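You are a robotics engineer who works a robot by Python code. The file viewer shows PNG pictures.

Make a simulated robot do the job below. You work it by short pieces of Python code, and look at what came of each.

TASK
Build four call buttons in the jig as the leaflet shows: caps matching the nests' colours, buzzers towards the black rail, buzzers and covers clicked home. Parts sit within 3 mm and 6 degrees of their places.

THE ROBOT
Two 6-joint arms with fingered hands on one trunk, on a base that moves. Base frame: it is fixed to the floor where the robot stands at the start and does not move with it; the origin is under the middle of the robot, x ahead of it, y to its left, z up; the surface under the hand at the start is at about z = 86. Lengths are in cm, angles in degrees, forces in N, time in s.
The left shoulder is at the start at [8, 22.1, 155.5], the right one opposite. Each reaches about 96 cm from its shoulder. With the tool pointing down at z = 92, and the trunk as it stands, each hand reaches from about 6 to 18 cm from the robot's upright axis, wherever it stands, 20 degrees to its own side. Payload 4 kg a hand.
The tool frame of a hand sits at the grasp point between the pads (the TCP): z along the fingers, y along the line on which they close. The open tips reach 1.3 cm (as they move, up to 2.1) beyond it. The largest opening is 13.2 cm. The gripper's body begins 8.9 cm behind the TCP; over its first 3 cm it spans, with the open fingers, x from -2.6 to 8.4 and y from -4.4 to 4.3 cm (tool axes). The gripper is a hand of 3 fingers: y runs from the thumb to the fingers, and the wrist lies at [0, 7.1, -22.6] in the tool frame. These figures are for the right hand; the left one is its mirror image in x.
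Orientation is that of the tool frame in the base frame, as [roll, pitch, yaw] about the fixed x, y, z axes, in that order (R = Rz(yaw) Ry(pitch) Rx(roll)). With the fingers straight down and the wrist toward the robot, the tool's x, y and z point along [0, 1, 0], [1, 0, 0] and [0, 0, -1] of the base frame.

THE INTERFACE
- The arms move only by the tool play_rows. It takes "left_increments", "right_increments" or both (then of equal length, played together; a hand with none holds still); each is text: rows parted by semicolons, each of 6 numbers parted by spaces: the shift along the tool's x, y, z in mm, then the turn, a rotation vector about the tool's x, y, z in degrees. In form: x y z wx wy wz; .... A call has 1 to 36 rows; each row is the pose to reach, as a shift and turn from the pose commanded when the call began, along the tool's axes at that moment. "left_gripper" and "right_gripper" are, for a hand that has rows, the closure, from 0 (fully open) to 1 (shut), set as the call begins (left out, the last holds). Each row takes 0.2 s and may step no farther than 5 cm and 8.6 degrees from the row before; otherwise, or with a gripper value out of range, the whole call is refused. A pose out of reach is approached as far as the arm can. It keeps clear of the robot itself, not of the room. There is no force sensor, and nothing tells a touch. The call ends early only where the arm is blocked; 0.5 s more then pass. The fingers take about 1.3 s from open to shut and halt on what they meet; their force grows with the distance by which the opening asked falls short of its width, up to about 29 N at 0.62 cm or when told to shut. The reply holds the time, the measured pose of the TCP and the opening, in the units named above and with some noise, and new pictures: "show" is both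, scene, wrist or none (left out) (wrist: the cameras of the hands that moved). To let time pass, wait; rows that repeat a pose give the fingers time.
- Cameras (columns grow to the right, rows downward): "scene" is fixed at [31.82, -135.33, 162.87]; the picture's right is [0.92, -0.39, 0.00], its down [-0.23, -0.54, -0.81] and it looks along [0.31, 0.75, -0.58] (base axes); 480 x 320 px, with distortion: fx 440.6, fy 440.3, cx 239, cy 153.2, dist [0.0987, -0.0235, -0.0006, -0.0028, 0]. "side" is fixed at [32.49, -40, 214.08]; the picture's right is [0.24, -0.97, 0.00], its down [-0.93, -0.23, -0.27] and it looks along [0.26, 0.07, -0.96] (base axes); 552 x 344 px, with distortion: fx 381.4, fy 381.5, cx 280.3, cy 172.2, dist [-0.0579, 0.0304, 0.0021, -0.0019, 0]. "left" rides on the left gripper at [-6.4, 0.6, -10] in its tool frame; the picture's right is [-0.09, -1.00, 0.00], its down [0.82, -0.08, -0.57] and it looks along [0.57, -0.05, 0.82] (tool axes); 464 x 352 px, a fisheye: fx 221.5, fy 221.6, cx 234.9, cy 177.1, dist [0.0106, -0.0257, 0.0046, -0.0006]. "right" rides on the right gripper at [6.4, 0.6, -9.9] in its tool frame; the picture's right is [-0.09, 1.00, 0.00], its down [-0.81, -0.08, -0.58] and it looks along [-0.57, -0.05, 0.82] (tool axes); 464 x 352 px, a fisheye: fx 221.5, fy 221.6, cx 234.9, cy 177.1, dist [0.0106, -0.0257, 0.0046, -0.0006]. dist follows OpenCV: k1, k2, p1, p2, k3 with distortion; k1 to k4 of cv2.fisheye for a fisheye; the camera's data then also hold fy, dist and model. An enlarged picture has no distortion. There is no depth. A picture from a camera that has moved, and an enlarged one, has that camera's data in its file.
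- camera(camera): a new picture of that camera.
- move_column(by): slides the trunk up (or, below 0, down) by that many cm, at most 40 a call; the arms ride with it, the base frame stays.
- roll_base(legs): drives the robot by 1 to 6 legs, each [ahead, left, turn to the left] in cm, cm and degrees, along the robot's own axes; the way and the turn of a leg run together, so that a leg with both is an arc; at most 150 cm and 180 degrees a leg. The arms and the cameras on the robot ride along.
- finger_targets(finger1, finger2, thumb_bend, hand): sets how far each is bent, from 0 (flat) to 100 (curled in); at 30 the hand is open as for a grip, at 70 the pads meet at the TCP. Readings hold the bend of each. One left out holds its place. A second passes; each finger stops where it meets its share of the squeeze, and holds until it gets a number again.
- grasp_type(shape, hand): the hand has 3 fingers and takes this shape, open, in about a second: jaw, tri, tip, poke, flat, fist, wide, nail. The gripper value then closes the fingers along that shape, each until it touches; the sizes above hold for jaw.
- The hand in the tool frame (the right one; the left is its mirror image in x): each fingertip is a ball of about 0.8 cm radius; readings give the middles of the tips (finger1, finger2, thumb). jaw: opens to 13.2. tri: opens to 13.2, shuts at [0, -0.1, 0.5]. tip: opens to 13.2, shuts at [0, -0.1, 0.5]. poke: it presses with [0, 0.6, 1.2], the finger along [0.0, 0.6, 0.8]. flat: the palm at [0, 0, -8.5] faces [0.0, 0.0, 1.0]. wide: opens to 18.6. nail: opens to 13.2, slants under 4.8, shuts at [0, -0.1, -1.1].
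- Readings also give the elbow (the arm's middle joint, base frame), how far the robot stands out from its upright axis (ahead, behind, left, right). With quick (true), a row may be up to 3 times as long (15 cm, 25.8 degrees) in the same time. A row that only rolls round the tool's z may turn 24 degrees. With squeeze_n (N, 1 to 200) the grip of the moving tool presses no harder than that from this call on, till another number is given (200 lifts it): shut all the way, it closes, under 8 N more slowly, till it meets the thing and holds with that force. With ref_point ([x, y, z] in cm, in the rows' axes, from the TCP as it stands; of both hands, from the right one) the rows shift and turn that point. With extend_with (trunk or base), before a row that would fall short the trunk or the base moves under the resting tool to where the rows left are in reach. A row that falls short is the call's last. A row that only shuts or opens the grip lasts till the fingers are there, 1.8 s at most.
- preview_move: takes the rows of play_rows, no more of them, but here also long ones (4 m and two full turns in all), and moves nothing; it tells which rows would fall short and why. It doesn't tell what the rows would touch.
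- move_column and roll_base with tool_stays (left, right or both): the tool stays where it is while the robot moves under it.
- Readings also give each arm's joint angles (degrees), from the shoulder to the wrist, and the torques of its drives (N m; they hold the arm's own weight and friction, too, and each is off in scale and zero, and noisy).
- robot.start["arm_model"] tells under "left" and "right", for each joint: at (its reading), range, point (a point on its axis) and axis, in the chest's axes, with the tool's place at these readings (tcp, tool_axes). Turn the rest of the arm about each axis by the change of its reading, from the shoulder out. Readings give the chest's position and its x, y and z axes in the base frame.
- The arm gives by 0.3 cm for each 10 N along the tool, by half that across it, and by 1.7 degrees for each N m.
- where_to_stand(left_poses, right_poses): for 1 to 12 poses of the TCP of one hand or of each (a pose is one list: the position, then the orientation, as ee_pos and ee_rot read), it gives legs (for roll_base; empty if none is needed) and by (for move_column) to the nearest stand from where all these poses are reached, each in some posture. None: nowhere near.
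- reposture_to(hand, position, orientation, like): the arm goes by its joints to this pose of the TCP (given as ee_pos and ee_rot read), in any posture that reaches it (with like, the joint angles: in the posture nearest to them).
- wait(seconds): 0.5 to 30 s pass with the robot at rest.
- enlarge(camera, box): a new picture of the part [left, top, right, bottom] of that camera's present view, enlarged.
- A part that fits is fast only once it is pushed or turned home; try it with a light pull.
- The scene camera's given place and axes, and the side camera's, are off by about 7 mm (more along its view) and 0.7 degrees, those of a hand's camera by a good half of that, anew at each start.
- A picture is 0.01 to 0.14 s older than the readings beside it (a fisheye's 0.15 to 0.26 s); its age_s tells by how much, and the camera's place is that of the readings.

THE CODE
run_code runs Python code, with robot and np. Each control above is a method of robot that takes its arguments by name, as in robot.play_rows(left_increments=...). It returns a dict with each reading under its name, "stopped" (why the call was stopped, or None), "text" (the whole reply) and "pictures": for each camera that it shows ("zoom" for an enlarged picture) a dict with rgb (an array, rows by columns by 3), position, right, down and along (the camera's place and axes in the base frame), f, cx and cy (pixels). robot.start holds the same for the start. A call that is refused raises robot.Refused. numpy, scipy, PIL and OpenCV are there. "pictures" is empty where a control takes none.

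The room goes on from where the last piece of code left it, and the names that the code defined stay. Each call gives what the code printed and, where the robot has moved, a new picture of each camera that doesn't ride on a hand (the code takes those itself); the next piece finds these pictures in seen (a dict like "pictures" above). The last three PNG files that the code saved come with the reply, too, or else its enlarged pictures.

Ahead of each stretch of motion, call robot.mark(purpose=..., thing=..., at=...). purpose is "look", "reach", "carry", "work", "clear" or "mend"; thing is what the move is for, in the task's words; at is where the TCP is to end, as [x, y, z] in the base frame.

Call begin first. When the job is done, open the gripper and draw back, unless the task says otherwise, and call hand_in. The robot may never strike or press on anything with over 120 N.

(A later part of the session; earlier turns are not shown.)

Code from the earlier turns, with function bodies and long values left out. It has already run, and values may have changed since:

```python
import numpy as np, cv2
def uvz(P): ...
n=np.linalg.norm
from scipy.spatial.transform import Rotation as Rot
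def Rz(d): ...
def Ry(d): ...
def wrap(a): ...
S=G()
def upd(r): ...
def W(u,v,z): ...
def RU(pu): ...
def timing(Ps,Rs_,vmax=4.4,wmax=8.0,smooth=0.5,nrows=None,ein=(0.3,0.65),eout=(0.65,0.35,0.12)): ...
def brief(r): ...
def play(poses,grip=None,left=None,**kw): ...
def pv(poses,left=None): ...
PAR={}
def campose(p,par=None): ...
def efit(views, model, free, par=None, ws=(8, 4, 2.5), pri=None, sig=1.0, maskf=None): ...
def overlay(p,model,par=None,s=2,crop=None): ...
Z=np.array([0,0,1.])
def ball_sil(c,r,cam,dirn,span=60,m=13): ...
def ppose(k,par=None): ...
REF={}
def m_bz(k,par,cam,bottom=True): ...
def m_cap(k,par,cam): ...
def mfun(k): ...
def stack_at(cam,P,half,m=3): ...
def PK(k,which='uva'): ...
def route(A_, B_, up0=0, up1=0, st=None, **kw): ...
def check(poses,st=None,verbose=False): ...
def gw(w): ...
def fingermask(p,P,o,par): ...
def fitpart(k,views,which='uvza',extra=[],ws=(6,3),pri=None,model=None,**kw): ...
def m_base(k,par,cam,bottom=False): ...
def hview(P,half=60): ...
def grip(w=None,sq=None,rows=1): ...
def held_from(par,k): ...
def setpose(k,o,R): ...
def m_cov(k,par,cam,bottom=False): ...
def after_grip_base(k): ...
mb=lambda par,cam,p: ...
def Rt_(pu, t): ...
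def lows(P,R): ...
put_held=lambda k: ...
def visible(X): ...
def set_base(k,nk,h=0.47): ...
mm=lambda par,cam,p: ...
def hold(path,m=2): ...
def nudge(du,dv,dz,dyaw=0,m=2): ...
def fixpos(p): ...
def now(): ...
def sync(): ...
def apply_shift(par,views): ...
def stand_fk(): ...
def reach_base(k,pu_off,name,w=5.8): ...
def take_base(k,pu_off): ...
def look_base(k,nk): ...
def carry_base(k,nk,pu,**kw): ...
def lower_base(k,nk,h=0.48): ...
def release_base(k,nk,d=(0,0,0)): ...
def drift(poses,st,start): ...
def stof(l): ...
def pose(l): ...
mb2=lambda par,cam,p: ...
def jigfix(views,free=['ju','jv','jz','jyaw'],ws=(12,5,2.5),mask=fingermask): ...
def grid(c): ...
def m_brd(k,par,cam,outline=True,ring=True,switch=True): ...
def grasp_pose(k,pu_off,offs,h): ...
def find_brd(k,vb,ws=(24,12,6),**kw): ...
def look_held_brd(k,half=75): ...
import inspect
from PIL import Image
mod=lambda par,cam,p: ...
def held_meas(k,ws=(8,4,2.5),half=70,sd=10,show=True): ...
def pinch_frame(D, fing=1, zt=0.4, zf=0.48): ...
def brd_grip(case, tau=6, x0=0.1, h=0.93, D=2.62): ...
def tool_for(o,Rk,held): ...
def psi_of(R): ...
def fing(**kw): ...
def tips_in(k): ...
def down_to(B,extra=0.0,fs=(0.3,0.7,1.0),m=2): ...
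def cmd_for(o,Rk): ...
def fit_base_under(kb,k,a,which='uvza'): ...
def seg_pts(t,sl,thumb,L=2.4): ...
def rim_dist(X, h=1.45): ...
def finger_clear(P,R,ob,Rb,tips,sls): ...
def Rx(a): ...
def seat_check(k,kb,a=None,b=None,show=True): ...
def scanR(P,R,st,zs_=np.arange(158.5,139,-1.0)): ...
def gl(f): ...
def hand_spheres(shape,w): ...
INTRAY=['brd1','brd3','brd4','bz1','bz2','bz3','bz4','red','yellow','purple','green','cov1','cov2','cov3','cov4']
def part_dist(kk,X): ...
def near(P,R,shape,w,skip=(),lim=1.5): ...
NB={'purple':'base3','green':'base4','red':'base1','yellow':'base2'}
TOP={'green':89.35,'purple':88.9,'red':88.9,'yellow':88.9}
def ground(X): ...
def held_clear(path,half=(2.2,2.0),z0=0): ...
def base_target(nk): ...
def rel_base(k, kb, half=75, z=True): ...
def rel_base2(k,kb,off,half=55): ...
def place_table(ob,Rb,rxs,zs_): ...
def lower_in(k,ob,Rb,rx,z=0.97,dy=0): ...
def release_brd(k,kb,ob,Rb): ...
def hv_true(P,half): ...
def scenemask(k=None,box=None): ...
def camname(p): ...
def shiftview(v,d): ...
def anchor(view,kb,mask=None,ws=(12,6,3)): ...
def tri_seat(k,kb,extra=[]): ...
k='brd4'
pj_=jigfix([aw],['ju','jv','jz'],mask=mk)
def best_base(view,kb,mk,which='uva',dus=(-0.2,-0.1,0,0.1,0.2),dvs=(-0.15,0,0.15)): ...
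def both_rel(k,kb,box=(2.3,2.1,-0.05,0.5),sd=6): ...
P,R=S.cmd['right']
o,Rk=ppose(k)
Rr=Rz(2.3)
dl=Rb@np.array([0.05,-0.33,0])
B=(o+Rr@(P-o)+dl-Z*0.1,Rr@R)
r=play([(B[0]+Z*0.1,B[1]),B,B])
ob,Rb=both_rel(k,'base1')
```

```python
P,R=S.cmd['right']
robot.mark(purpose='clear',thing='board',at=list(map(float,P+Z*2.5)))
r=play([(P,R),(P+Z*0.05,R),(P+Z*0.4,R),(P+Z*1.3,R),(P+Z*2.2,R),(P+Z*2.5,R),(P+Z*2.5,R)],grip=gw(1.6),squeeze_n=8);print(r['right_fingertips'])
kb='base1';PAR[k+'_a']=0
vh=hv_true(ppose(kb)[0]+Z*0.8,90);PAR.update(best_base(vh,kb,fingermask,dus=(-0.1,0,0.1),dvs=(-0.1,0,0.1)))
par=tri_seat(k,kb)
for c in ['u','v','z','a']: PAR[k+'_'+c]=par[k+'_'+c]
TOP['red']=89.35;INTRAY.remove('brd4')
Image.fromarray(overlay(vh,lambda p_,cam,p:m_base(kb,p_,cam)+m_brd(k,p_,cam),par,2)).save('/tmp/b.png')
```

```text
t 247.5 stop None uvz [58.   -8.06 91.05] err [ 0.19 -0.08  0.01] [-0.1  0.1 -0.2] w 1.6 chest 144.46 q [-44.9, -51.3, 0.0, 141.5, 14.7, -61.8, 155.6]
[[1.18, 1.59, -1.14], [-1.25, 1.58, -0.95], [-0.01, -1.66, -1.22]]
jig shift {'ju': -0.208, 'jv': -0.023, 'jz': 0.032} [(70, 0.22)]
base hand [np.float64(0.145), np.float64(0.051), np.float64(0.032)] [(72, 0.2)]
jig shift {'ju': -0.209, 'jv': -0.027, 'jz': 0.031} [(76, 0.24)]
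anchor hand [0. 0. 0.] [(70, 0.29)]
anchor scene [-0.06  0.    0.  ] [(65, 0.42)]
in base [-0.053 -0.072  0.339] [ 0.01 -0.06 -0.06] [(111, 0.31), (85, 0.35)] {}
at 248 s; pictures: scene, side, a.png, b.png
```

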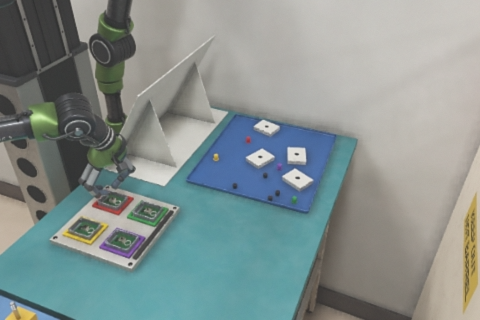

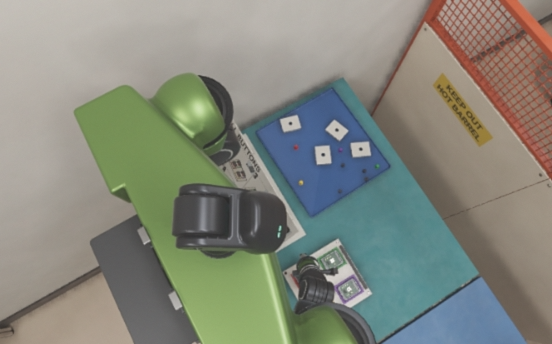

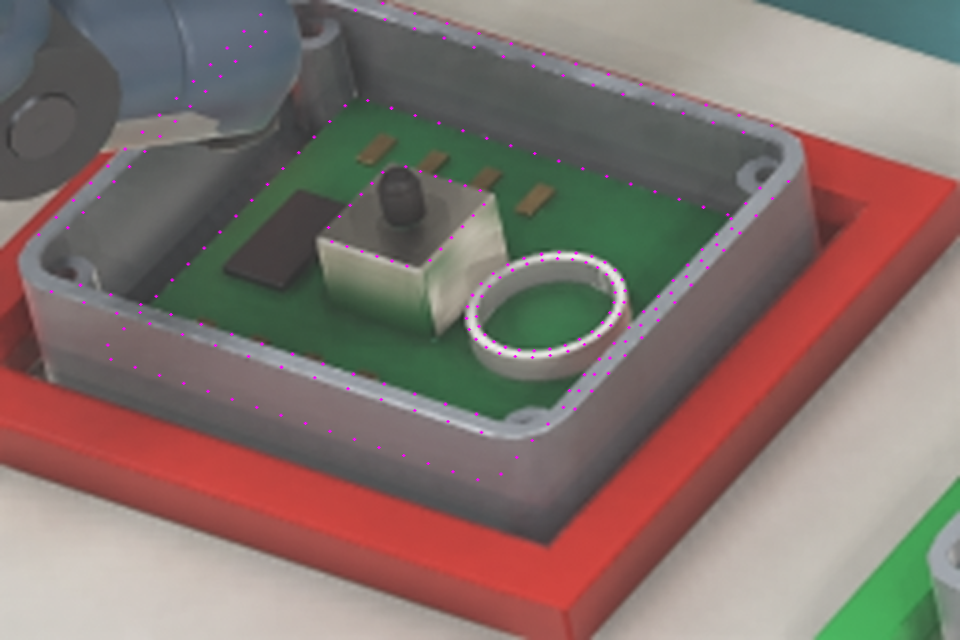

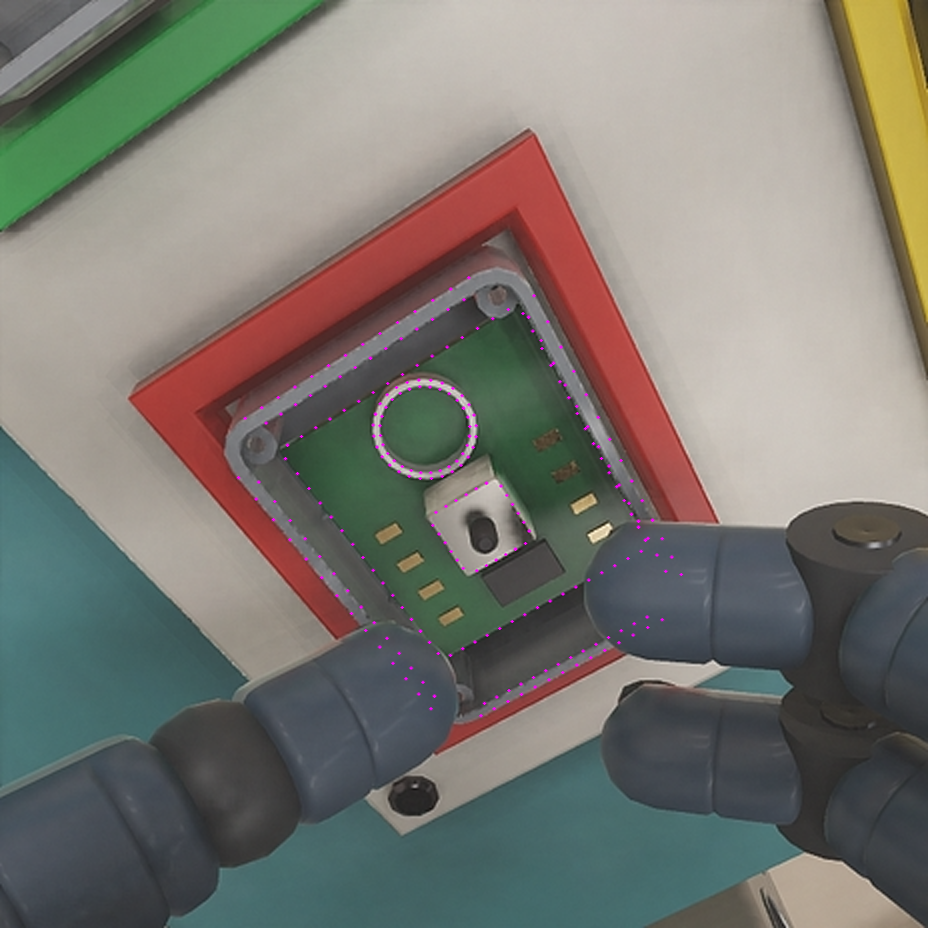

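```python
S.st=(*S.st[:3],144.46)
BR={'green':'brd2','purple':'brd3','yellow':'brd1','red':'brd4'}
def bz_grip(fing,h=1.0,D=2.72):
    C,Rp,y0=pinch_frame(D,fing,0.40,0.51)
    if fing==1: Rp=Rp@Rz(180)      # x of the part frame points to the idle finger
    return C-Rp@np.array([0,0,h]),Rp
for f_ in(1,2):
    G=bz_grip(f_);print(f_,[(G[1].T@(np.array(t)-G[0])).round(2).tolist() for t in[(1.2,1.22,.51),(-1.2,1.22,.51),(0,-1.22,.4)]])
zs_=np.arange(158.5,139,-2.0);print(' '*24,' '.join('%4.0f'%z for z in zs_-0.01))
for nk,f_ in(('red',2),('green',2),('purple',1),('yellow',1)):
    o,R=ppose(BR[nk]);P,Rt=tool_for(o+R@np.array([1.46,0,0.45]),R@Ry(-9),bz_grip(f_));print(f'{nk:7s} f{f_} psi {psi_of(Rt):5.0f}     ',scanR(P,Rt,S.st,zs_))
for kk in('bz1','bz2','bz3','bz4'):
    for f_,yaws in((2,(0,-30,30,-60)),(1,(0,-30,-60,-90,-120,30))):
        for yw in yaws:
            P,Rt=tool_for(W(PAR[kk+'_u'],PAR[kk+'_v'],86.5),Rz(yw-45.7),bz_grip(f_));print(f'{kk} f{f_} yaw {yw:4d} psi {psi_of(Rt):5.0f}',scanR(P,Rt,S.st,zs_),near(P,Rt,'jaw',1.5,skip=[kk],lim=0.8))
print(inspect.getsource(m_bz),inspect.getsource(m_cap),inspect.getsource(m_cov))
```

```text
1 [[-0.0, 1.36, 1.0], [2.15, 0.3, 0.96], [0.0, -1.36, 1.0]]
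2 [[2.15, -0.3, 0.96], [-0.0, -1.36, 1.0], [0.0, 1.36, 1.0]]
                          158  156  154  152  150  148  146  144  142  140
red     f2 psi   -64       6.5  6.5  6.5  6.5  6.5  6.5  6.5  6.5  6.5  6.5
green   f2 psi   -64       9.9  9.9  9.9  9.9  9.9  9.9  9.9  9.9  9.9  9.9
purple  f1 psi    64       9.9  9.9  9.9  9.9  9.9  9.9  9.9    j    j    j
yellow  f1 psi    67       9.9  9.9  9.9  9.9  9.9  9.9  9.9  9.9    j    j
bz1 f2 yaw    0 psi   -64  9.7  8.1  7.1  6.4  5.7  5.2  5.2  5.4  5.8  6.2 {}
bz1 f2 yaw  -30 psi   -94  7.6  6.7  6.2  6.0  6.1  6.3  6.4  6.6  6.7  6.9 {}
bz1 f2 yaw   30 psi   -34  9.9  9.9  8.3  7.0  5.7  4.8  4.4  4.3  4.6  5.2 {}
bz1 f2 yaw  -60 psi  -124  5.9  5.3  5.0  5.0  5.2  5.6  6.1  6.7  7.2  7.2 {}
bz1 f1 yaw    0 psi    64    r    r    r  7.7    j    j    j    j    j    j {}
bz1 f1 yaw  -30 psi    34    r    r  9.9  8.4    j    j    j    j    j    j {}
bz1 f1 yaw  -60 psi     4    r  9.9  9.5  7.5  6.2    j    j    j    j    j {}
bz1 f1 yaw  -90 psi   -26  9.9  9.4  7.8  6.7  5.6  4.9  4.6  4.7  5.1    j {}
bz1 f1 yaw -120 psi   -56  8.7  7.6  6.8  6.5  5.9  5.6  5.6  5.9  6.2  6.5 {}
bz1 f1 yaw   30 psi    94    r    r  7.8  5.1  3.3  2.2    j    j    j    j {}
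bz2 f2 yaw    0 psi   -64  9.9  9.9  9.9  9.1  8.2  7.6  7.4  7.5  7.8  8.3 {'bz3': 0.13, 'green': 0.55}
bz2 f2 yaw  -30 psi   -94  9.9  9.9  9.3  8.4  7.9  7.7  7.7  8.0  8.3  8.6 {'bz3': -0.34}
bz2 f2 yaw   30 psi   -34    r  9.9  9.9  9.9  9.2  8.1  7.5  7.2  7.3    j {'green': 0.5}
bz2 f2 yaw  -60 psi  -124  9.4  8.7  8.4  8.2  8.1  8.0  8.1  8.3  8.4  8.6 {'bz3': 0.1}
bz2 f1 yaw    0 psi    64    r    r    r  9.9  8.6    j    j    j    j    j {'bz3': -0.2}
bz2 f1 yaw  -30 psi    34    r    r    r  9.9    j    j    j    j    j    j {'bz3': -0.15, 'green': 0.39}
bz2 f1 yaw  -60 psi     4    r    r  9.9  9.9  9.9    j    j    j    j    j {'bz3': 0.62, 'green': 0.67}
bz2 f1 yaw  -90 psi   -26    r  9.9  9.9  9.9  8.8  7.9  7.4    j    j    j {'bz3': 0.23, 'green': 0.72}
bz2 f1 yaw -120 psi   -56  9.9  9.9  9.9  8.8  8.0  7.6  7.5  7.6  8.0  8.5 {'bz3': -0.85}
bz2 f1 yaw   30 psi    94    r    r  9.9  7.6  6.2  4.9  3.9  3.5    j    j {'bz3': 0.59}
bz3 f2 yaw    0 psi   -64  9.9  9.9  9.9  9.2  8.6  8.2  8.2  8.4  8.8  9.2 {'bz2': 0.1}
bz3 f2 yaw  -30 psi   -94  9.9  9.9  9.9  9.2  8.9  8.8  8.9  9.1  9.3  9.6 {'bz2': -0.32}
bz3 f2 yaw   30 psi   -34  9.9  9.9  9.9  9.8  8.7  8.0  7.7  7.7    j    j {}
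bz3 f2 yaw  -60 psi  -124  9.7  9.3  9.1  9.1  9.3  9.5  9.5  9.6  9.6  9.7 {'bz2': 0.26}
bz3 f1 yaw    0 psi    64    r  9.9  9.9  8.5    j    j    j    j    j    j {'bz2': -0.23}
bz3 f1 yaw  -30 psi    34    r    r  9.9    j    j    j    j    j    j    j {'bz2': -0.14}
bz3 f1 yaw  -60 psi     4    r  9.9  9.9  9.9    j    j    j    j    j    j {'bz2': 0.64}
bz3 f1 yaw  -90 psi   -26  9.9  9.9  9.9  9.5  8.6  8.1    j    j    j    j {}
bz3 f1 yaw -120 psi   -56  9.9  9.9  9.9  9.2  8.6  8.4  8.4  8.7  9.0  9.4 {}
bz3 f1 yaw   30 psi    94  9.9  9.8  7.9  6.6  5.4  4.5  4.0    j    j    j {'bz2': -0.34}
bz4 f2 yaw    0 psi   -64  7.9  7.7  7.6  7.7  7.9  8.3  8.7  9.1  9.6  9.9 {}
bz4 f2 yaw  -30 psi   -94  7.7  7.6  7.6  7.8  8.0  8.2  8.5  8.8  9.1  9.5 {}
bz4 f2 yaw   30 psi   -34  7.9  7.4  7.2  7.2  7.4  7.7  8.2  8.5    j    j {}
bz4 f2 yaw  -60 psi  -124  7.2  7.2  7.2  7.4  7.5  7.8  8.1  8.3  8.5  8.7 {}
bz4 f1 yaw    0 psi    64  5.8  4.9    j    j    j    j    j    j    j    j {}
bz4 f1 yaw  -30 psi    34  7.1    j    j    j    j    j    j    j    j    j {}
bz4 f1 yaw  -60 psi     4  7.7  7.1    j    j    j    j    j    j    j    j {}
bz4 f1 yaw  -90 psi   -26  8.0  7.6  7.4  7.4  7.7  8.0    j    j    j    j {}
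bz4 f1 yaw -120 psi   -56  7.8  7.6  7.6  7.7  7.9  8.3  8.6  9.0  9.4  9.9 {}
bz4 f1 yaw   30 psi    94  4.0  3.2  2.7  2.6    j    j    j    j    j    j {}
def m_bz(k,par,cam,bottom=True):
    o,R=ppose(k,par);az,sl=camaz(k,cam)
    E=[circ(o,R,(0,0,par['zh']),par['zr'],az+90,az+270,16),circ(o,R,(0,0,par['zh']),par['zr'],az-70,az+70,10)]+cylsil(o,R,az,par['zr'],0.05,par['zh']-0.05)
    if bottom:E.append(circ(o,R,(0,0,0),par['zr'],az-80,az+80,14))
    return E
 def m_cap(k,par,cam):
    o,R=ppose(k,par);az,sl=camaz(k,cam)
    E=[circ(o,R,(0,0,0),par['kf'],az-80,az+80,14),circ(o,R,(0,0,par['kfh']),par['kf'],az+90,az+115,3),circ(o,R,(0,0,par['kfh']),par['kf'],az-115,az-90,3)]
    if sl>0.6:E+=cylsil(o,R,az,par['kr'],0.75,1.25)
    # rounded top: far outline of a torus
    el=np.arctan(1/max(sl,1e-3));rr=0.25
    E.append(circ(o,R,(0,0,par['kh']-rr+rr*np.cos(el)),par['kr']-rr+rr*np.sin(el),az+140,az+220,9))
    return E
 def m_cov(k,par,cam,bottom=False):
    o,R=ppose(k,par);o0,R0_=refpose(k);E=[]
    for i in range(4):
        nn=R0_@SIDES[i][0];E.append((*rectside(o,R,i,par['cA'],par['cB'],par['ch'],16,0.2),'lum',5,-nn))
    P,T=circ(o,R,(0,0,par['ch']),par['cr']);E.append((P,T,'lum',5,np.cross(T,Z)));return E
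at 248 s; pictures: none, as the robot has not moved
```

```python
k='bz4';G=bz_grip(2)
def bz_pick_pose(k,G,yw): return tool_for(W(PAR[k+'_u'],PAR[k+'_v'],PAR[k+'_z']),Rz(yw-45.7),G)
for kk in('bz1','bz2','bz3','bz4'): PAR[kk+'_z']=86.5;PAR.setdefault(kk+'_a',0)
Bg=bz_pick_pose(k,G,0)
M=(W(72,0.5,92.3),RU(-88))
p1=timing(*route(S.cmd['right'],M,0.4,0,zmin=88.8),vmax=4.4,wmax=8.3,ein=(0.4,0.75),eout=(0.6,0.25))
check(p1);print([round(float(p[0][2]),1) for p in p1])
p2=timing(*route(M,(Bg[0]+Z*1.6,Bg[1]),0,1.0,zmin=88.3),vmax=2.6,wmax=6,ein=(0.4,0.75))
check(p2);print([uvz(p[0]).round(1).tolist() for p in p2])
```

```text
6 rows; leaflet 4.7 wall 42.0 self 9.1 jmargin 5.6 J4min 130 low 88.8 tilt 7 dq 9
[91.3, 91.6, 91.9, 92.1, 92.2, 92.3]
10 rows; leaflet 7.9 wall 32.1 self 9.1 jmargin 16.2 J4min 99 low 87.1 tilt 2 dq 5
[[72.7, 1.1, 92.2], [74.0, 2.2, 92.0], [75.7, 3.6, 91.7], [77.5, 5.1, 91.5], [79.2, 6.6, 91.3], [80.9, 8.1, 91.3], [82.6, 9.5, 91.0], [83.7, 10.4, 90.4], [84.0, 10.7, 89.8], [84.2, 10.8, 89.5]]
at 248 s; pictures: none, as the robot has not moved
```

```python
robot.mark(purpose='reach',thing='buzzer',at=list(map(float,Bg[0])))
r=play(p1)
r=upd(robot.grasp_type(shape='jaw',hand='right'));brief(r)
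r=play(hold(p2,2),grip=gw(1.4),squeeze_n=12);print(r['right_fingertips'],r['right_joint torques'])
a=hview(ppose(k)[0]+Z*0.6,45)
par=fitpart(k,[a],which='uv',ws=(24,14,8,4,2.5));PAR.update(par)
par2=fitpart(k,[a],which='uvz',ws=(4,2.5));print(tips_in(k))
modk=lambda par,cam,p:mfun(k)(k,par,cam)
Image.fromarray(overlay(a,modk,PAR,2)).save('/tmp/a.png')
b=stack_at('scene',ppose(k)[0]+Z*1.5,16,m=4);Image.fromarray(b['rgb']).resize((960,640),Image.BICUBIC).save('/tmp/b.png')
```

```text
t 249.3 stop None uvz [72.13  0.76 92.2 ] err [ 0.28  0.09 -0.1 ] [-0.1  0.2  0. ] w 1.6 chest 144.51 q [-27.8, -22.7, 0.0, 129.8, 35.3, -87.6, 120.6]
t 250.2 stop None uvz [72.13  0.76 92.21] err [ 0.28  0.09 -0.09] [-0.  -0.  -0.1] w 13.15 chest 144.51 q [-27.8, -22.7, 0.0, 129.8, 35.3, -87.6, 120.7]
t 254.1 stop None uvz [84.4  10.96 89.73] err [ 0.28 -0.07  0.19] [ 0.1  0.  -0.4] w 1.43 chest 144.5 q [-32.5, 6.0, 0.0, 98.3, 38.2, -98.0, 104.8]
[[1.13, 1.43, 0.53], [-1.16, 1.5, 0.52], [0.0, -1.55, 0.45]] [-0.08, 10.13, -0.44, 6.93, 0.35, 0.21, 0.07]
bz4_u=83.359(-0.262) bz4_v=10.263(-0.265) [(27, 0.27)]
bz4_u=83.388(+0.029) bz4_v=10.276(+0.014) bz4_z=86.547(+0.047) [(22, 0.16)]
[[1.51, -1.93, 2.55], [-0.67, -1.22, 2.6], [1.46, 1.25, 2.54]]
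at 254 s; pictures: scene, side, a.png, b.png
```

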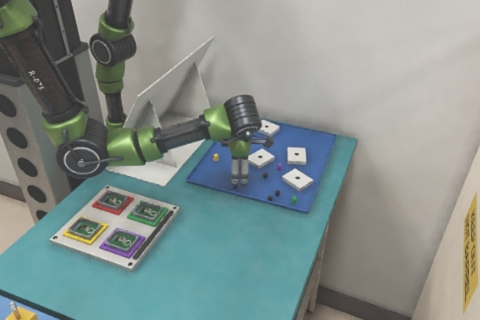

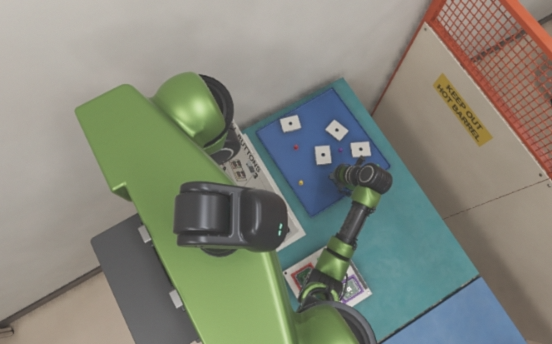

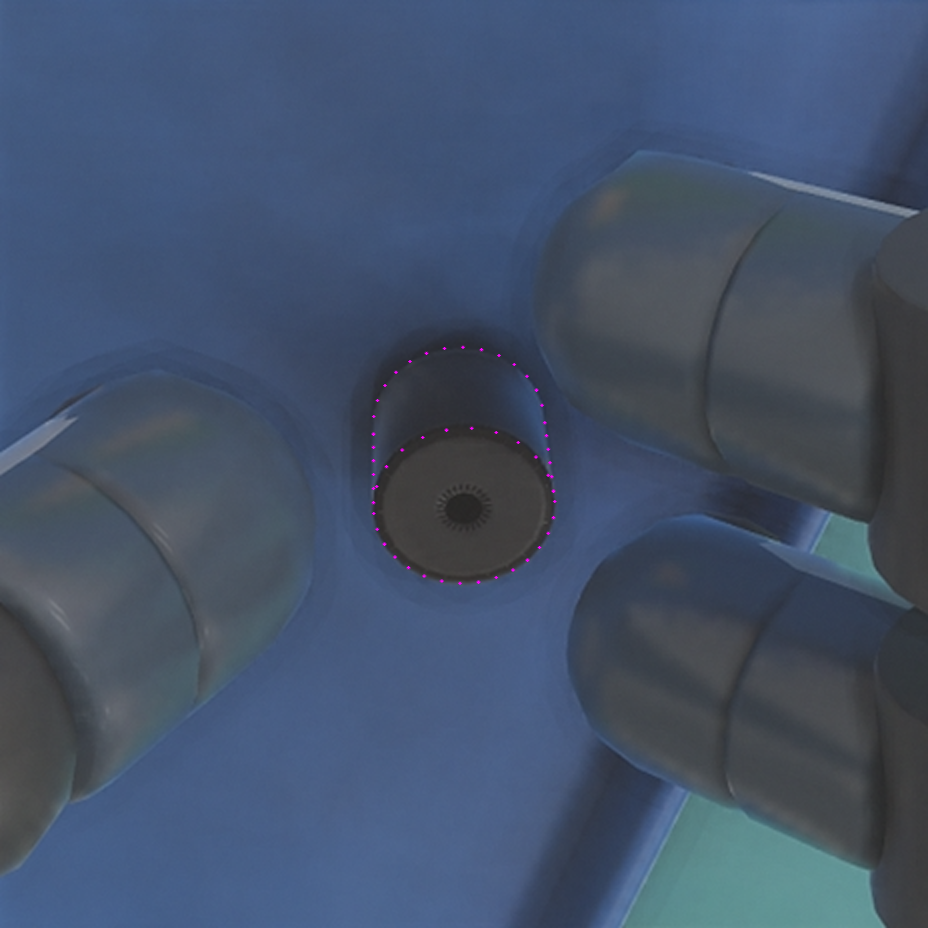

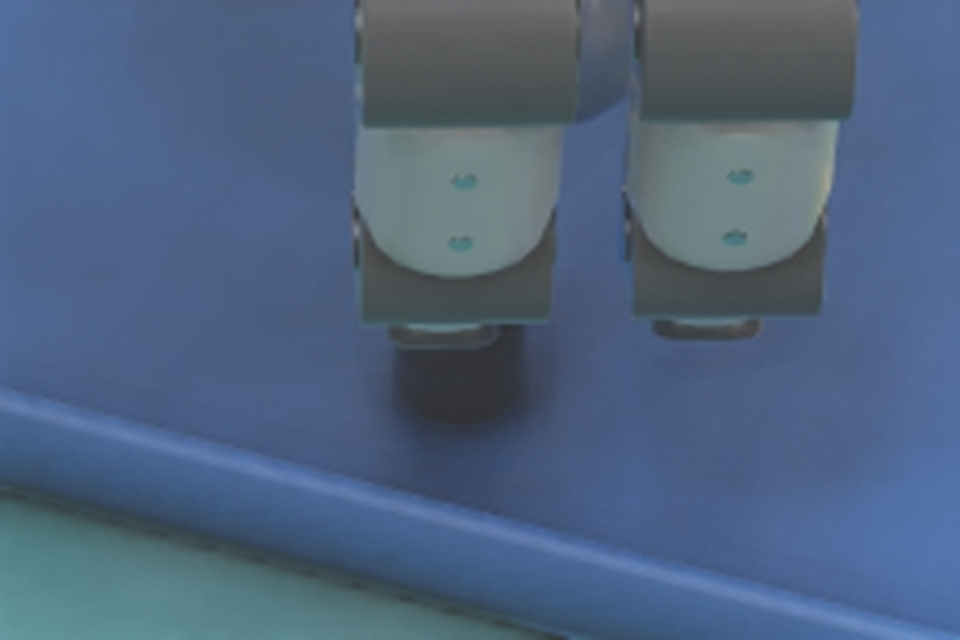

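```python
PAR[k+'_a']=0;PAR[k+'_z']=86.45;PAR.update(fitpart(k,[a],which='uv',ws=(8,4,2.5)))
Bg=bz_pick_pose(k,G,0)
r=down_to((Bg[0]+Z*0.12,Bg[1]),0.0,fs=(0.25,0.65,1.0),m=2);print(r['right_joint torques'])
def bz_look(k,half=40,which='uvz',ws=(14,8,4,2.5)):
    a=hview(ppose(k)[0]+Z*0.7,half);par=fitpart(k,[a],which='uv',ws=ws);PAR.update(par)
    if 'z' in which: PAR.update(fitpart(k,[a],which=which,ws=(4,2.5),pri={k+'_z':(PAR[k+'_z'],0.1)}))
    P,R=now();im=overlay(a,modk,PAR,2);o_,Rc=campose(a)
    for t in S.r['right_fingertips']:
        c=P+R@np.array(t);X=ball_sil(c,0.8,o_,R[:,0],span=180,m=37)[0]
        for x,y in (pj_(o_,Rc,a,X)+.5)*2-.5: cv2.circle(im,(int(x),int(y)),1,(0,255,0),-1)
    Image.fromarray(im).save('/tmp/a.png');print(tips_in(k),'in tool',held_from(PAR,k)[0].round(2));return a
a=bz_look(k);print(G[0])
```

```text
bz4_u=83.327(-0.032) bz4_v=10.251(-0.011) [(24, 0.23)]
t 255.4 stop None uvz [84.07 10.69 88.2 ] err [ 0.26 -0.04  0.19] [ 0.   0.2 -0.2] w 1.42 chest 144.5 q [-32.4, 5.2, 0.0, 96.9, 38.0, -96.7, 102.9]
[0.3, 9.84, -0.34, 6.2, 0.23, -0.11, 0.05]
bz4_u=83.412(+0.085) bz4_v=10.311(+0.060) [(29, 0.44)]
bz4_u=83.362(-0.050) bz4_v=10.290(-0.021) bz4_z=86.369(-0.081) [(31, 0.24)]
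[[2.15, -0.56, 1.15], [0.08, -1.53, 1.26], [-0.19, 1.61, 1.13]] in tool [-0.52 -0.07  1.65]
[-0.58217288 -0.03626309  1.45418326]
at 255 s; pictures: scene, side, a.png
```

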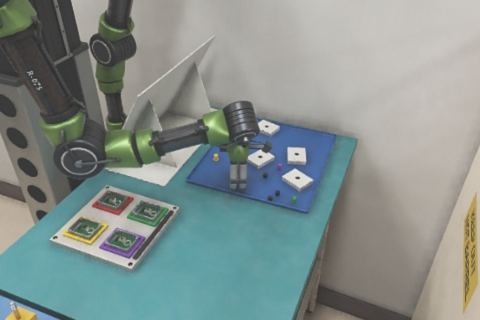

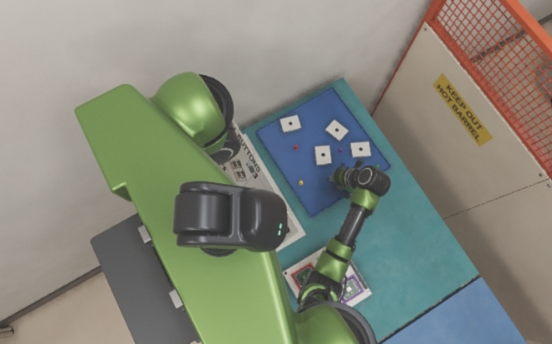

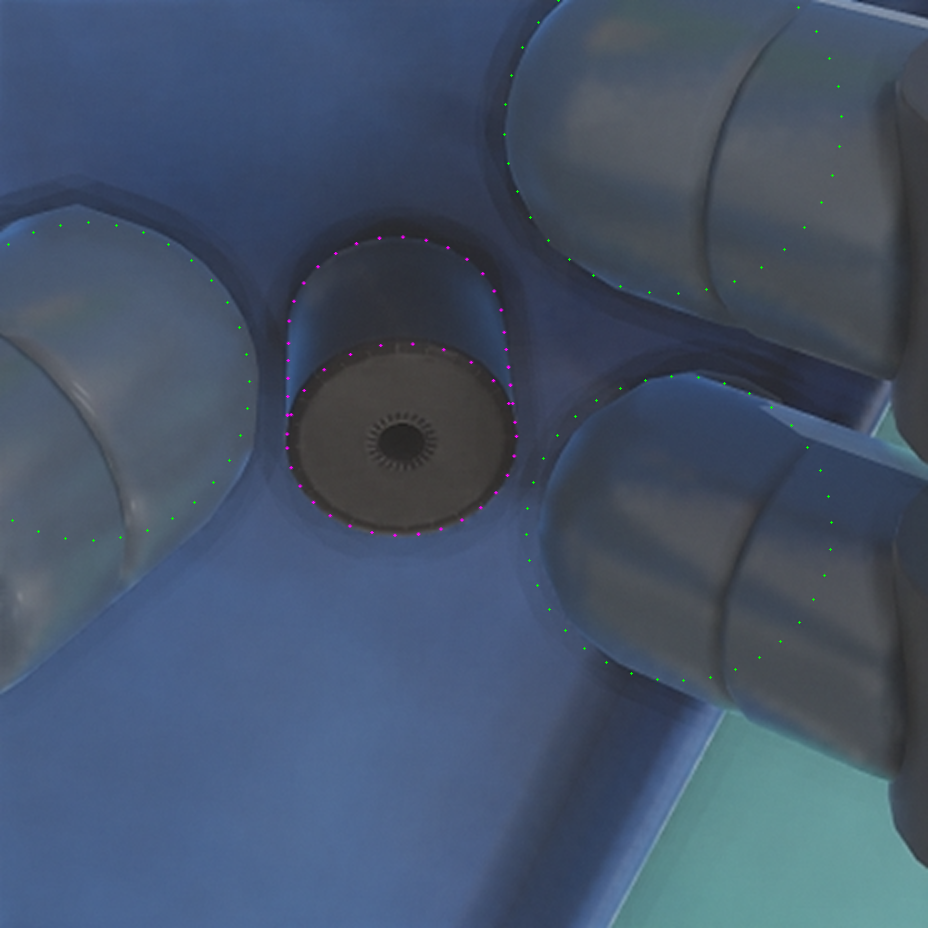

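```python
r=grip(w=0.45,sq=2.5);print(r['right_joint torques'])
P,R=S.cmd['right'];r=play([(P-Z*0.38,R)]*3);print(r['right_joint torques'],r['right_fingertips'])
PAR[k+'_z']-=0.1;a=bz_look(k)
```

```text
t 256.9 stop None uvz [84.06 10.67 88.15] err [ 0.23 -0.05  0.14] [ 0.   0.2 -0.1] w 0.94 chest 144.5 q [-32.4, 5.2, 0.0, 96.9, 38.0, -96.6, 102.8]
tips [[1.22, 1.1, 0.54], [-1.24, 1.14, 0.49], [-0.02, -1.19, 0.34]]
[0.42, 10.32, -0.4, 6.93, 0.42, 0.13, 0.0]
t 257.5 stop None uvz [84.1  10.74 87.84] err [ 0.31 -0.03  0.21] [ 0.   0.2 -0. ] w 0.86 chest 144.5 q [-32.4, 5.2, 0.0, 96.4, 38.0, -96.3, 102.6]
[0.45, 10.03, -0.41, 6.06, 0.28, 0.25, -0.07] [[1.21, 1.03, 0.36], [-1.24, 1.14, 0.49], [-0.02, -1.19, 0.34]]
bz4_u=83.471(+0.109) bz4_v=10.199(-0.091) [(10, 0.3)]
bz4_u=83.446(-0.025) bz4_v=10.193(-0.006) bz4_z=86.228(-0.041) [(9, 0.17)]
[[1.96, -0.06, 1.06], [-0.19, -1.25, 0.99], [-0.13, 1.38, 1.02]] in tool [-0.49  0.07  1.42]
at 258 s; pictures: scene, side, a.png
```

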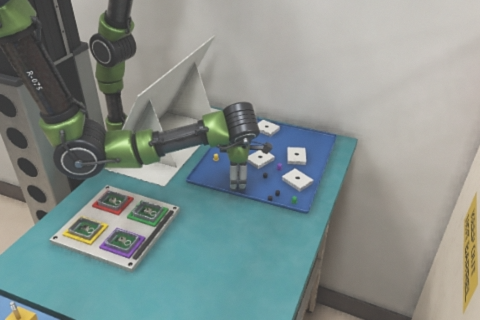

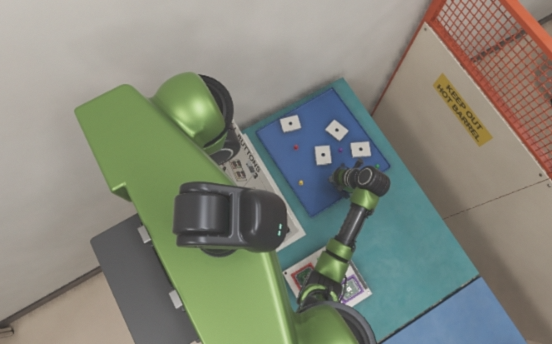

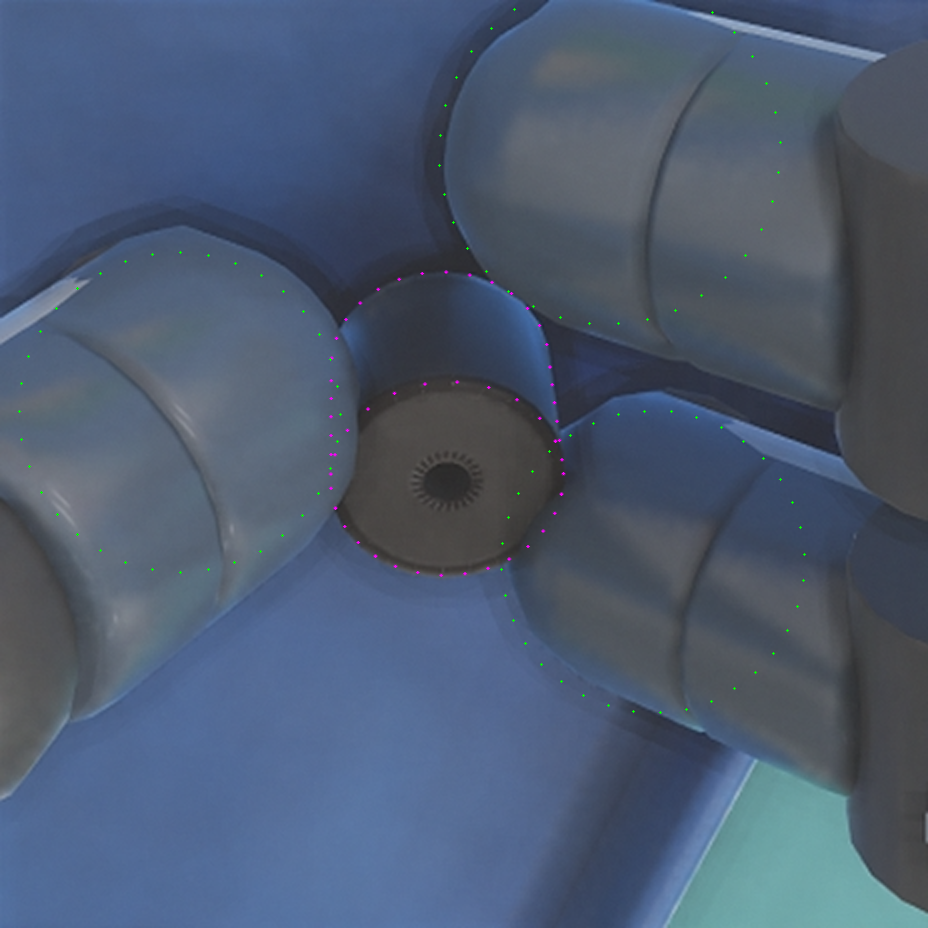

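```python
def fmask_tight(p,Pt,o,par):
    if camname(p)!='hand': return np.ones(len(Pt),bool)
    P,R=now();ok=np.ones(len(Pt),bool);d=Pt-o;L=n(d,axis=1);d=d/L[:,None]
    for i,t in enumerate(S.r['right_fingertips']):
        for X in seg_pts(t,(38,38,27)[i],i==2)[::4]:
            c=P+R@X;tt=np.clip(d@(c-o),0,L+0.5);ok&=n(o+d*tt[:,None]-c,axis=1)>0.93
    return ok
def bz_held(k,half=34,ws=(10,6,3),sd=8,zs=0.15,show=True):
    put_held(k);a=hview(ppose(k)[0]+Z*0.7,half);REF[k]=ppose(k);f=PK(k,['u','v','z','rx','ry'])
    par,_=efit([a],lambda par,cam,p:mfun(k)(k,par,cam),f,ws=ws,pri={k+'_rx':(PAR[k+'_rx'],sd),k+'_ry':(PAR[k+'_ry'],sd),k+'_z':(PAR[k+'_z'],zs)},maskf=fmask_tight);REF.pop(k)
    PAR.update(par);h0=S.held;S.held=h=held_from(par,k)
    print(efit.info,'held',h[0].round(3),'change',(h[0]-h0[0]).round(3),np.degrees(Rot.from_matrix(h[1]@h0[1].T).as_rotvec()).round(2),'top',(h[0]+1.11*h[1][:,2]).round(3))
    if show: Image.fromarray(overlay(a,modk,PAR,2)).save('/tmp/a.png')
    return a
PAR[k+'_rx']=PAR[k+'_ry']=0;S.held=held_from(PAR,k);a0=bz_held(k)
P,R=S.cmd['right'];robot.mark(purpose='carry',thing='buzzer',at=list(map(float,P+Z*1.1)))
r=play(hold([(P+Z*d,R) for d in(0.3,0.8,1.1)],2));print(r['right_fingertips'])
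a1_=bz_held(k)
r=upd(robot.wait(seconds=1.0));a2_=bz_held(k)
Image.fromarray(np.hstack([a0['rgb'],a1_['rgb'],a2_['rgb']])).save('/tmp/b.png')
```

```text
[(16, 0.29)] held [-0.454  0.074  1.317] change [ 0.041  0.007 -0.104] [-0.28 -2.86 -0.1 ] top [-0.424  0.11   0.208]
t 258.7 stop None uvz [84.22 10.65 88.74] err [ 0.33 -0.18  0.01] [ 0.   0.2 -0.1] w 0.85 chest 144.5 q [-32.4, 5.3, 0.0, 97.9, 38.1, -97.5, 103.6]
[[1.21, 1.03, 0.36], [-1.24, 1.14, 0.49], [0.04, -1.21, 0.35]]
[(16, 0.08)] held [-0.44   0.091  1.325] change [0.014 0.016 0.009] [-0.86 -0.8  -0.  ] top [-0.395  0.11   0.216]
[(16, 0.1)] held [-0.441  0.092  1.333] change [-0.001  0.001  0.008] [-0.2   0.09  0.06] top [-0.397  0.107  0.224]
at 260 s; pictures: scene, side, a.png, b.png
```

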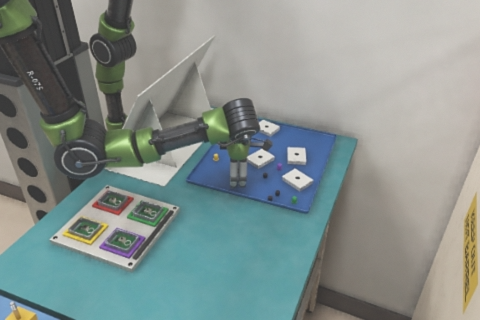

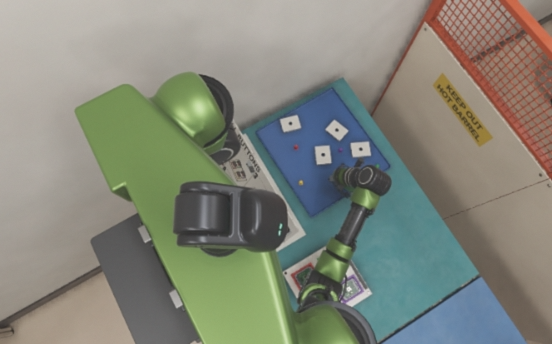

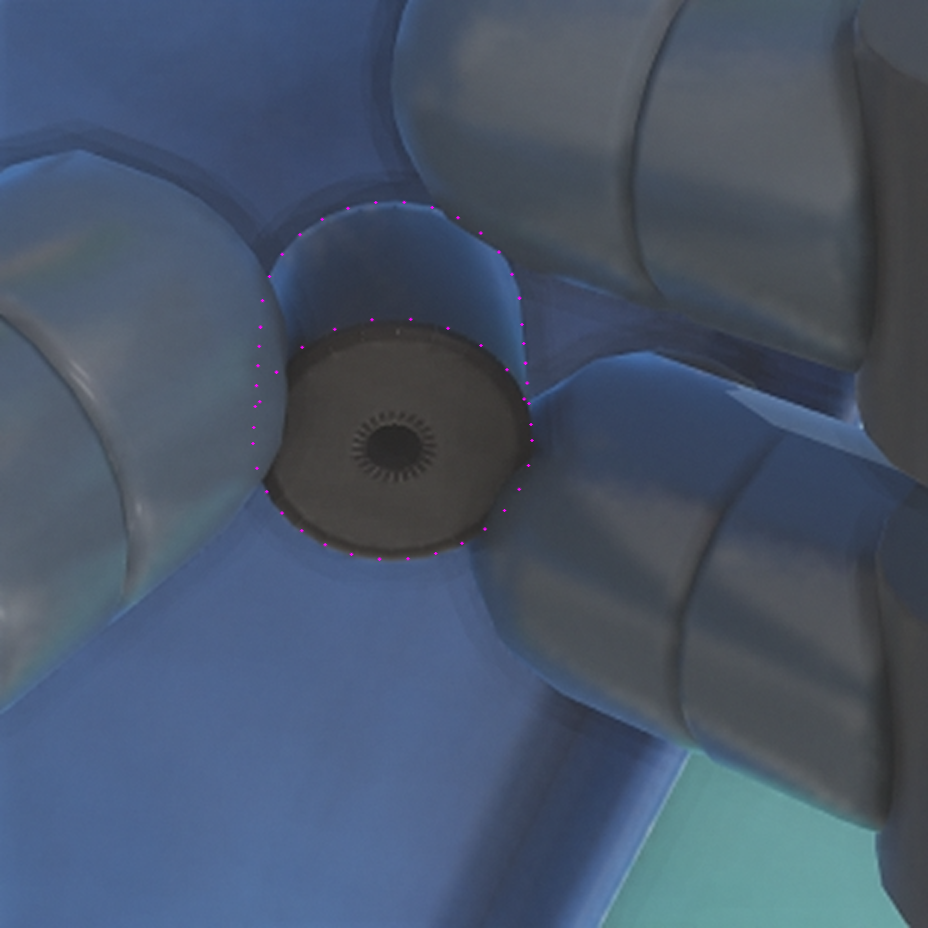

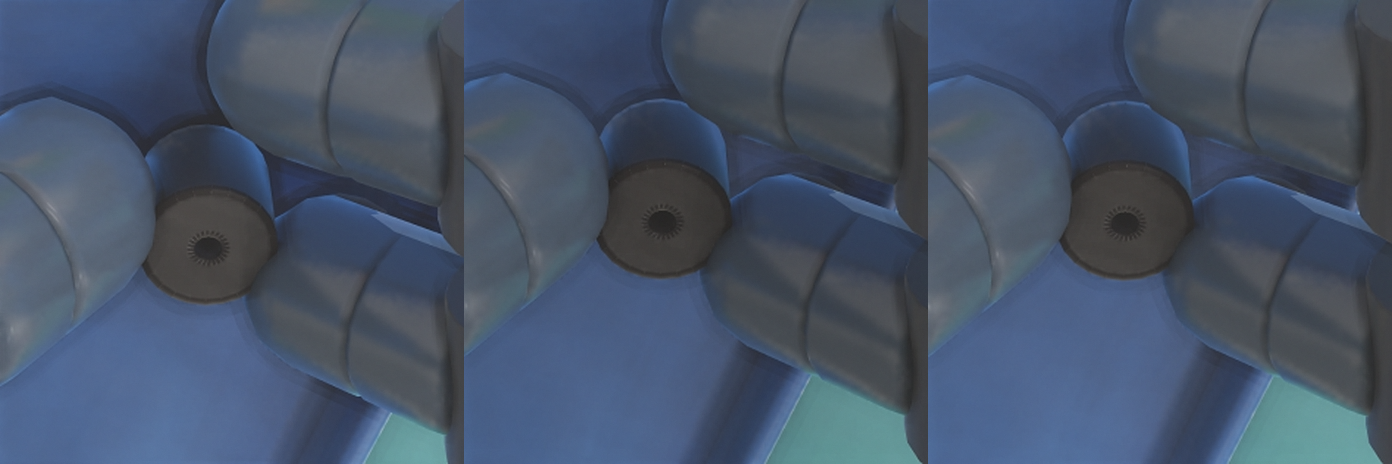

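```python
import inspect
print(S.r['right_fingertips'],S.r['right_width'],S.r['right_bend'])
k='bz4';nk='red';kb=NB[nk]
ob,Rb=base_target(nk);obr,Rbr=ppose(BR[nk])
ring=obr+Rbr@np.array([1.46,0,0]);ring[2]=87.39
print(uvz(ob),uvz(ring))
for tl in (0,5,9,12):
  for h in (1.2,1.0,0.9,0.8,0.7,0.6):
    P,R=tool_for(ring+Z*h,Rb@Ry(-tl),S.held)
    print(tl,h,finger_clear(P,R,ob,Rb,S.r['right_fingertips'],(38,38,27)),[(Rb.T@(P+R@np.array(t)-ob)).round(2).tolist() for t in S.r['right_fingertips']])
```

```text
[[1.21, 1.03, 0.36], [-1.24, 1.14, 0.49], [0.04, -1.21, 0.35]] 0.85 [69.0, 68.0, 67.0]
[58.63993916 -7.89951212 87.39      ] [60.04665035 -7.96914666 87.39      ]
0 1.2 [0.04, 0.14, 0.3] [[3.26, -0.19, 2.25], [1.12, -1.37, 2.03], [1.22, 1.3, 2.18]]
0 1.0 [-0.15, 0.02, 0.17] [[3.26, -0.19, 2.05], [1.12, -1.37, 1.83], [1.22, 1.3, 1.98]]
0 0.9 [-0.24, -0.03, 0.12] [[3.26, -0.19, 1.95], [1.12, -1.37, 1.73], [1.22, 1.3, 1.88]]
0 0.8 [-0.32, -0.09, 0.08] [[3.26, -0.19, 1.85], [1.12, -1.37, 1.63], [1.22, 1.3, 1.78]]
0 0.7 [-0.4, -0.15, 0.04] [[3.26, -0.19, 1.75], [1.12, -1.37, 1.53], [1.22, 1.3, 1.68]]
0 0.6 [-0.47, -0.2, -0.0] [[3.26, -0.19, 1.65], [1.12, -1.37, 1.43], [1.22, 1.3, 1.58]]
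5 1.2 [0.17, 0.12, 0.28] [[3.16, -0.19, 2.41], [1.05, -1.37, 2.0], [1.13, 1.3, 2.16]]
5 1.0 [-0.02, 0.01, 0.16] [[3.16, -0.19, 2.21], [1.05, -1.37, 1.8], [1.13, 1.3, 1.96]]
5 0.9 [-0.12, -0.05, 0.11] [[3.16, -0.19, 2.11], [1.05, -1.37, 1.7], [1.13, 1.3, 1.86]]
5 0.8 [-0.22, -0.1, 0.07] [[3.16, -0.19, 2.01], [1.05, -1.37, 1.6], [1.13, 1.3, 1.76]]
5 0.7 [-0.31, -0.16, 0.03] [[3.16, -0.19, 1.91], [1.05, -1.37, 1.5], [1.13, 1.3, 1.66]]
5 0.6 [-0.41, -0.21, -0.01] [[3.16, -0.19, 1.81], [1.05, -1.37, 1.4], [1.13, 1.3, 1.56]]
9 1.2 [0.28, 0.11, 0.27] [[3.07, -0.19, 2.53], [1.0, -1.37, 1.97], [1.07, 1.3, 2.14]]
9 1.0 [0.08, -0.0, 0.15] [[3.07, -0.19, 2.33], [1.0, -1.37, 1.77], [1.07, 1.3, 1.94]]
9 0.9 [-0.02, -0.06, 0.1] [[3.07, -0.19, 2.23], [1.0, -1.37, 1.67], [1.07, 1.3, 1.84]]
9 0.8 [-0.12, -0.12, 0.06] [[3.07, -0.19, 2.13], [1.0, -1.37, 1.57], [1.07, 1.3, 1.74]]
9 0.7 [-0.22, -0.17, 0.02] [[3.07, -0.19, 2.03], [1.0, -1.37, 1.47], [1.07, 1.3, 1.64]]
9 0.6 [-0.32, -0.23, -0.03] [[3.07, -0.19, 1.93], [1.0, -1.37, 1.37], [1.07, 1.3, 1.54]]
12 1.2 [0.36, 0.09, 0.26] [[3.0, -0.19, 2.61], [0.96, -1.37, 1.95], [1.02, 1.3, 2.12]]
12 1.0 [0.16, -0.02, 0.14] [[3.0, -0.19, 2.41], [0.96, -1.37, 1.75], [1.02, 1.3, 1.92]]
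12 0.9 [0.06, -0.07, 0.09] [[3.0, -0.19, 2.31], [0.96, -1.37, 1.65], [1.02, 1.3, 1.82]]
12 0.8 [-0.04, -0.13, 0.05] [[3.0, -0.19, 2.21], [0.96, -1.37, 1.55], [1.02, 1.3, 1.72]]
12 0.7 [-0.14, -0.18, 0.01] [[3.0, -0.19, 2.11], [0.96, -1.37, 1.45], [1.02, 1.3, 1.62]]
12 0.6 [-0.24, -0.24, -0.04] [[3.0, -0.19, 2.01], [0.96, -1.37, 1.35], [1.02, 1.3, 1.52]]
at 260 s; pictures: none, as the robot has not moved
```

```python
def ring_of(nk):
    obr,Rbr=ppose(BR[nk]);r_=obr+Rbr@np.array([1.46,0,0]);r_[2]=87.39;return r_
B=tool_for(ring_of('red')+Z*1.75+W(0.05,0,0),Rb@Ry(-9),S.held)
path=timing(*route(S.cmd['right'],B,1.5,1.0,zmin=90.3,wtilt=1.0),vmax=3.2,wmax=6,ein=(0.25,0.6),eout=(0.7,0.45,0.25,0.1))
Q=check(path,verbose=True);print(held_clear(path,(0.6,0.6)));print(TOP)
pv(hold(path))
```

```text
0 [83.7 10.4 89.4] [-32.   5. 100.  38. -99. 104.] c9.0 w32.5 s14.4 low87.0 tilt2
1 [83.   9.9 91. ] [ -32.    4.  103.   39. -101.  105.] c8.9 w33.1 s14.3 low88.5 tilt1
2 [81.   8.4 92.5] [ -31.   -0.  110.   41. -103.  106.] c9.1 w34.6 s13.6 low90.1 tilt0
3 [78.6  6.6 93. ] [ -30.   -5.  116.   41. -103.  106.] c9.8 w36.4 s12.1 low90.6 tilt0
4 [76.2  4.9 92.9] [ -29.   -9.  120.   41. -103.  105.] c9.3 w38.2 s10.7 low90.5 tilt0
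5 [73.9  3.  92.8] [ -28.  -14.  124.   41. -103.  104.] c7.6 w40.0 s9.7 low90.4 tilt0
6 [71.5  1.2 92.8] [ -27.  -19.  128.   41. -104.  103.] c6.4 w41.8 s9.2 low90.4 tilt0
7 [69.2 -0.6 93. ] [ -26.  -23.  131.   41. -104.  102.] c6.1 w43.5 s9.0 low90.6 tilt0
8 [66.8 -2.3 93.4] [ -25.  -28.  135.   41. -104.  101.] c5.1 w45.2 s9.2 low91.0 tilt0
9 [64.3 -3.9 93.6] [ -24.  -34.  138.   41. -102.   98.] c4.6 w46.9 s9.6 low91.2 tilt0
10 [61.9 -5.6 93.2] [-22. -42. 141.  39. -97.  91.] c5.1 w48.6 s9.2 low90.7 tilt3
11 [60.8 -6.7 92.3] [-22. -47. 142.  38. -90.  85.] c6.0 w49.7 s9.2 low89.7 tilt7
12 [60.4 -7.3 91.5] [-22. -50. 141.  37. -86.  81.] c6.5 w50.4 s9.3 low88.8 tilt10
13 [60.2 -7.6 90.8] [-22. -51. 140.  36. -84.  79.] c6.8 w50.6 s9.3 low88.1 tilt11
14 [60.2 -7.7 90.5] [-22. -51. 139.  36. -83.  79.] c6.9 w50.7 s9.3 low87.8 tilt11
15 rows; leaflet 4.6 wall 32.5 self 9.0 jmargin 5.5 J4min 100 low 87.0 tilt 11 dq 8
[ 0.   1.6  3.1  3.6  3.5  4.9  4.9  5.2  3.7  4.   2.9  2.   0.7 -0.
 -0.3]
{'green': 89.35, 'purple': 89.35, 'red': 89.35, 'yellow': 89.35}
every row is in reach
right fingertips at the last pose, as now bent (base frame): [[37.6, -49.8, 90.5], [35.3, -49.3, 90.0], [37.2, -47.4, 90.1]]
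at 260 s; pictures: scene, side
```

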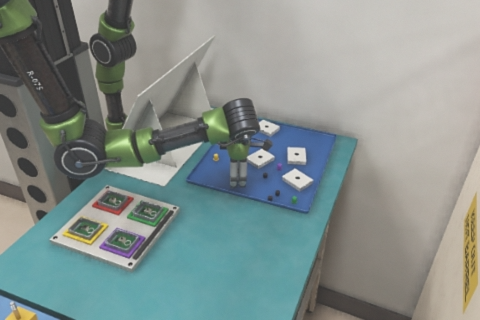

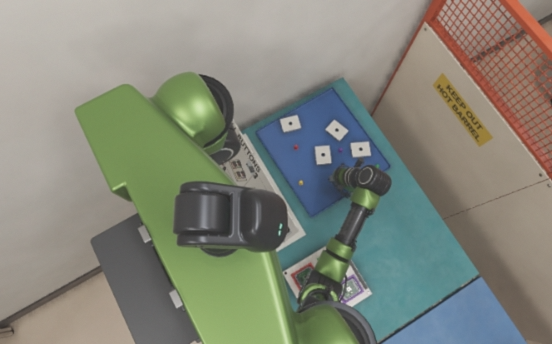

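```python
robot.mark(purpose='carry',thing='buzzer',at=B[0].round(1).tolist())
r=play(hold(path));print(r['right_fingertips'],r['right_width'])
a=bz_held(k)
Image.fromarray(hview(ppose(kb)[0]+Z*1.5,75)['rgb']).save('/tmp/b.png')
Image.fromarray(stack_at('scene',ppose(kb)[0]+Z*1.6,20,m=6)['rgb']).save('/tmp/c.png')
```

```text
t 263.8 stop None uvz [60.29 -7.7  90.63] err [ 0.08 -0.08  0.11] [-0.2  0.2  0.1] w 0.84 chest 144.44 q [-24.0, -50.7, 0.0, 139.7, 35.7, -82.6, 81.1]
[[1.21, 1.03, 0.36], [-1.22, 1.08, 0.49], [0.04, -1.21, 0.35]] 0.84
[(19, 0.12)] held [-0.422  0.08   1.33 ] change [ 0.019 -0.012 -0.004] [0.29 0.21 0.02] top [-0.382  0.101  0.221]
at 264 s; pictures: scene, side, a.png, b.png, c.png
```

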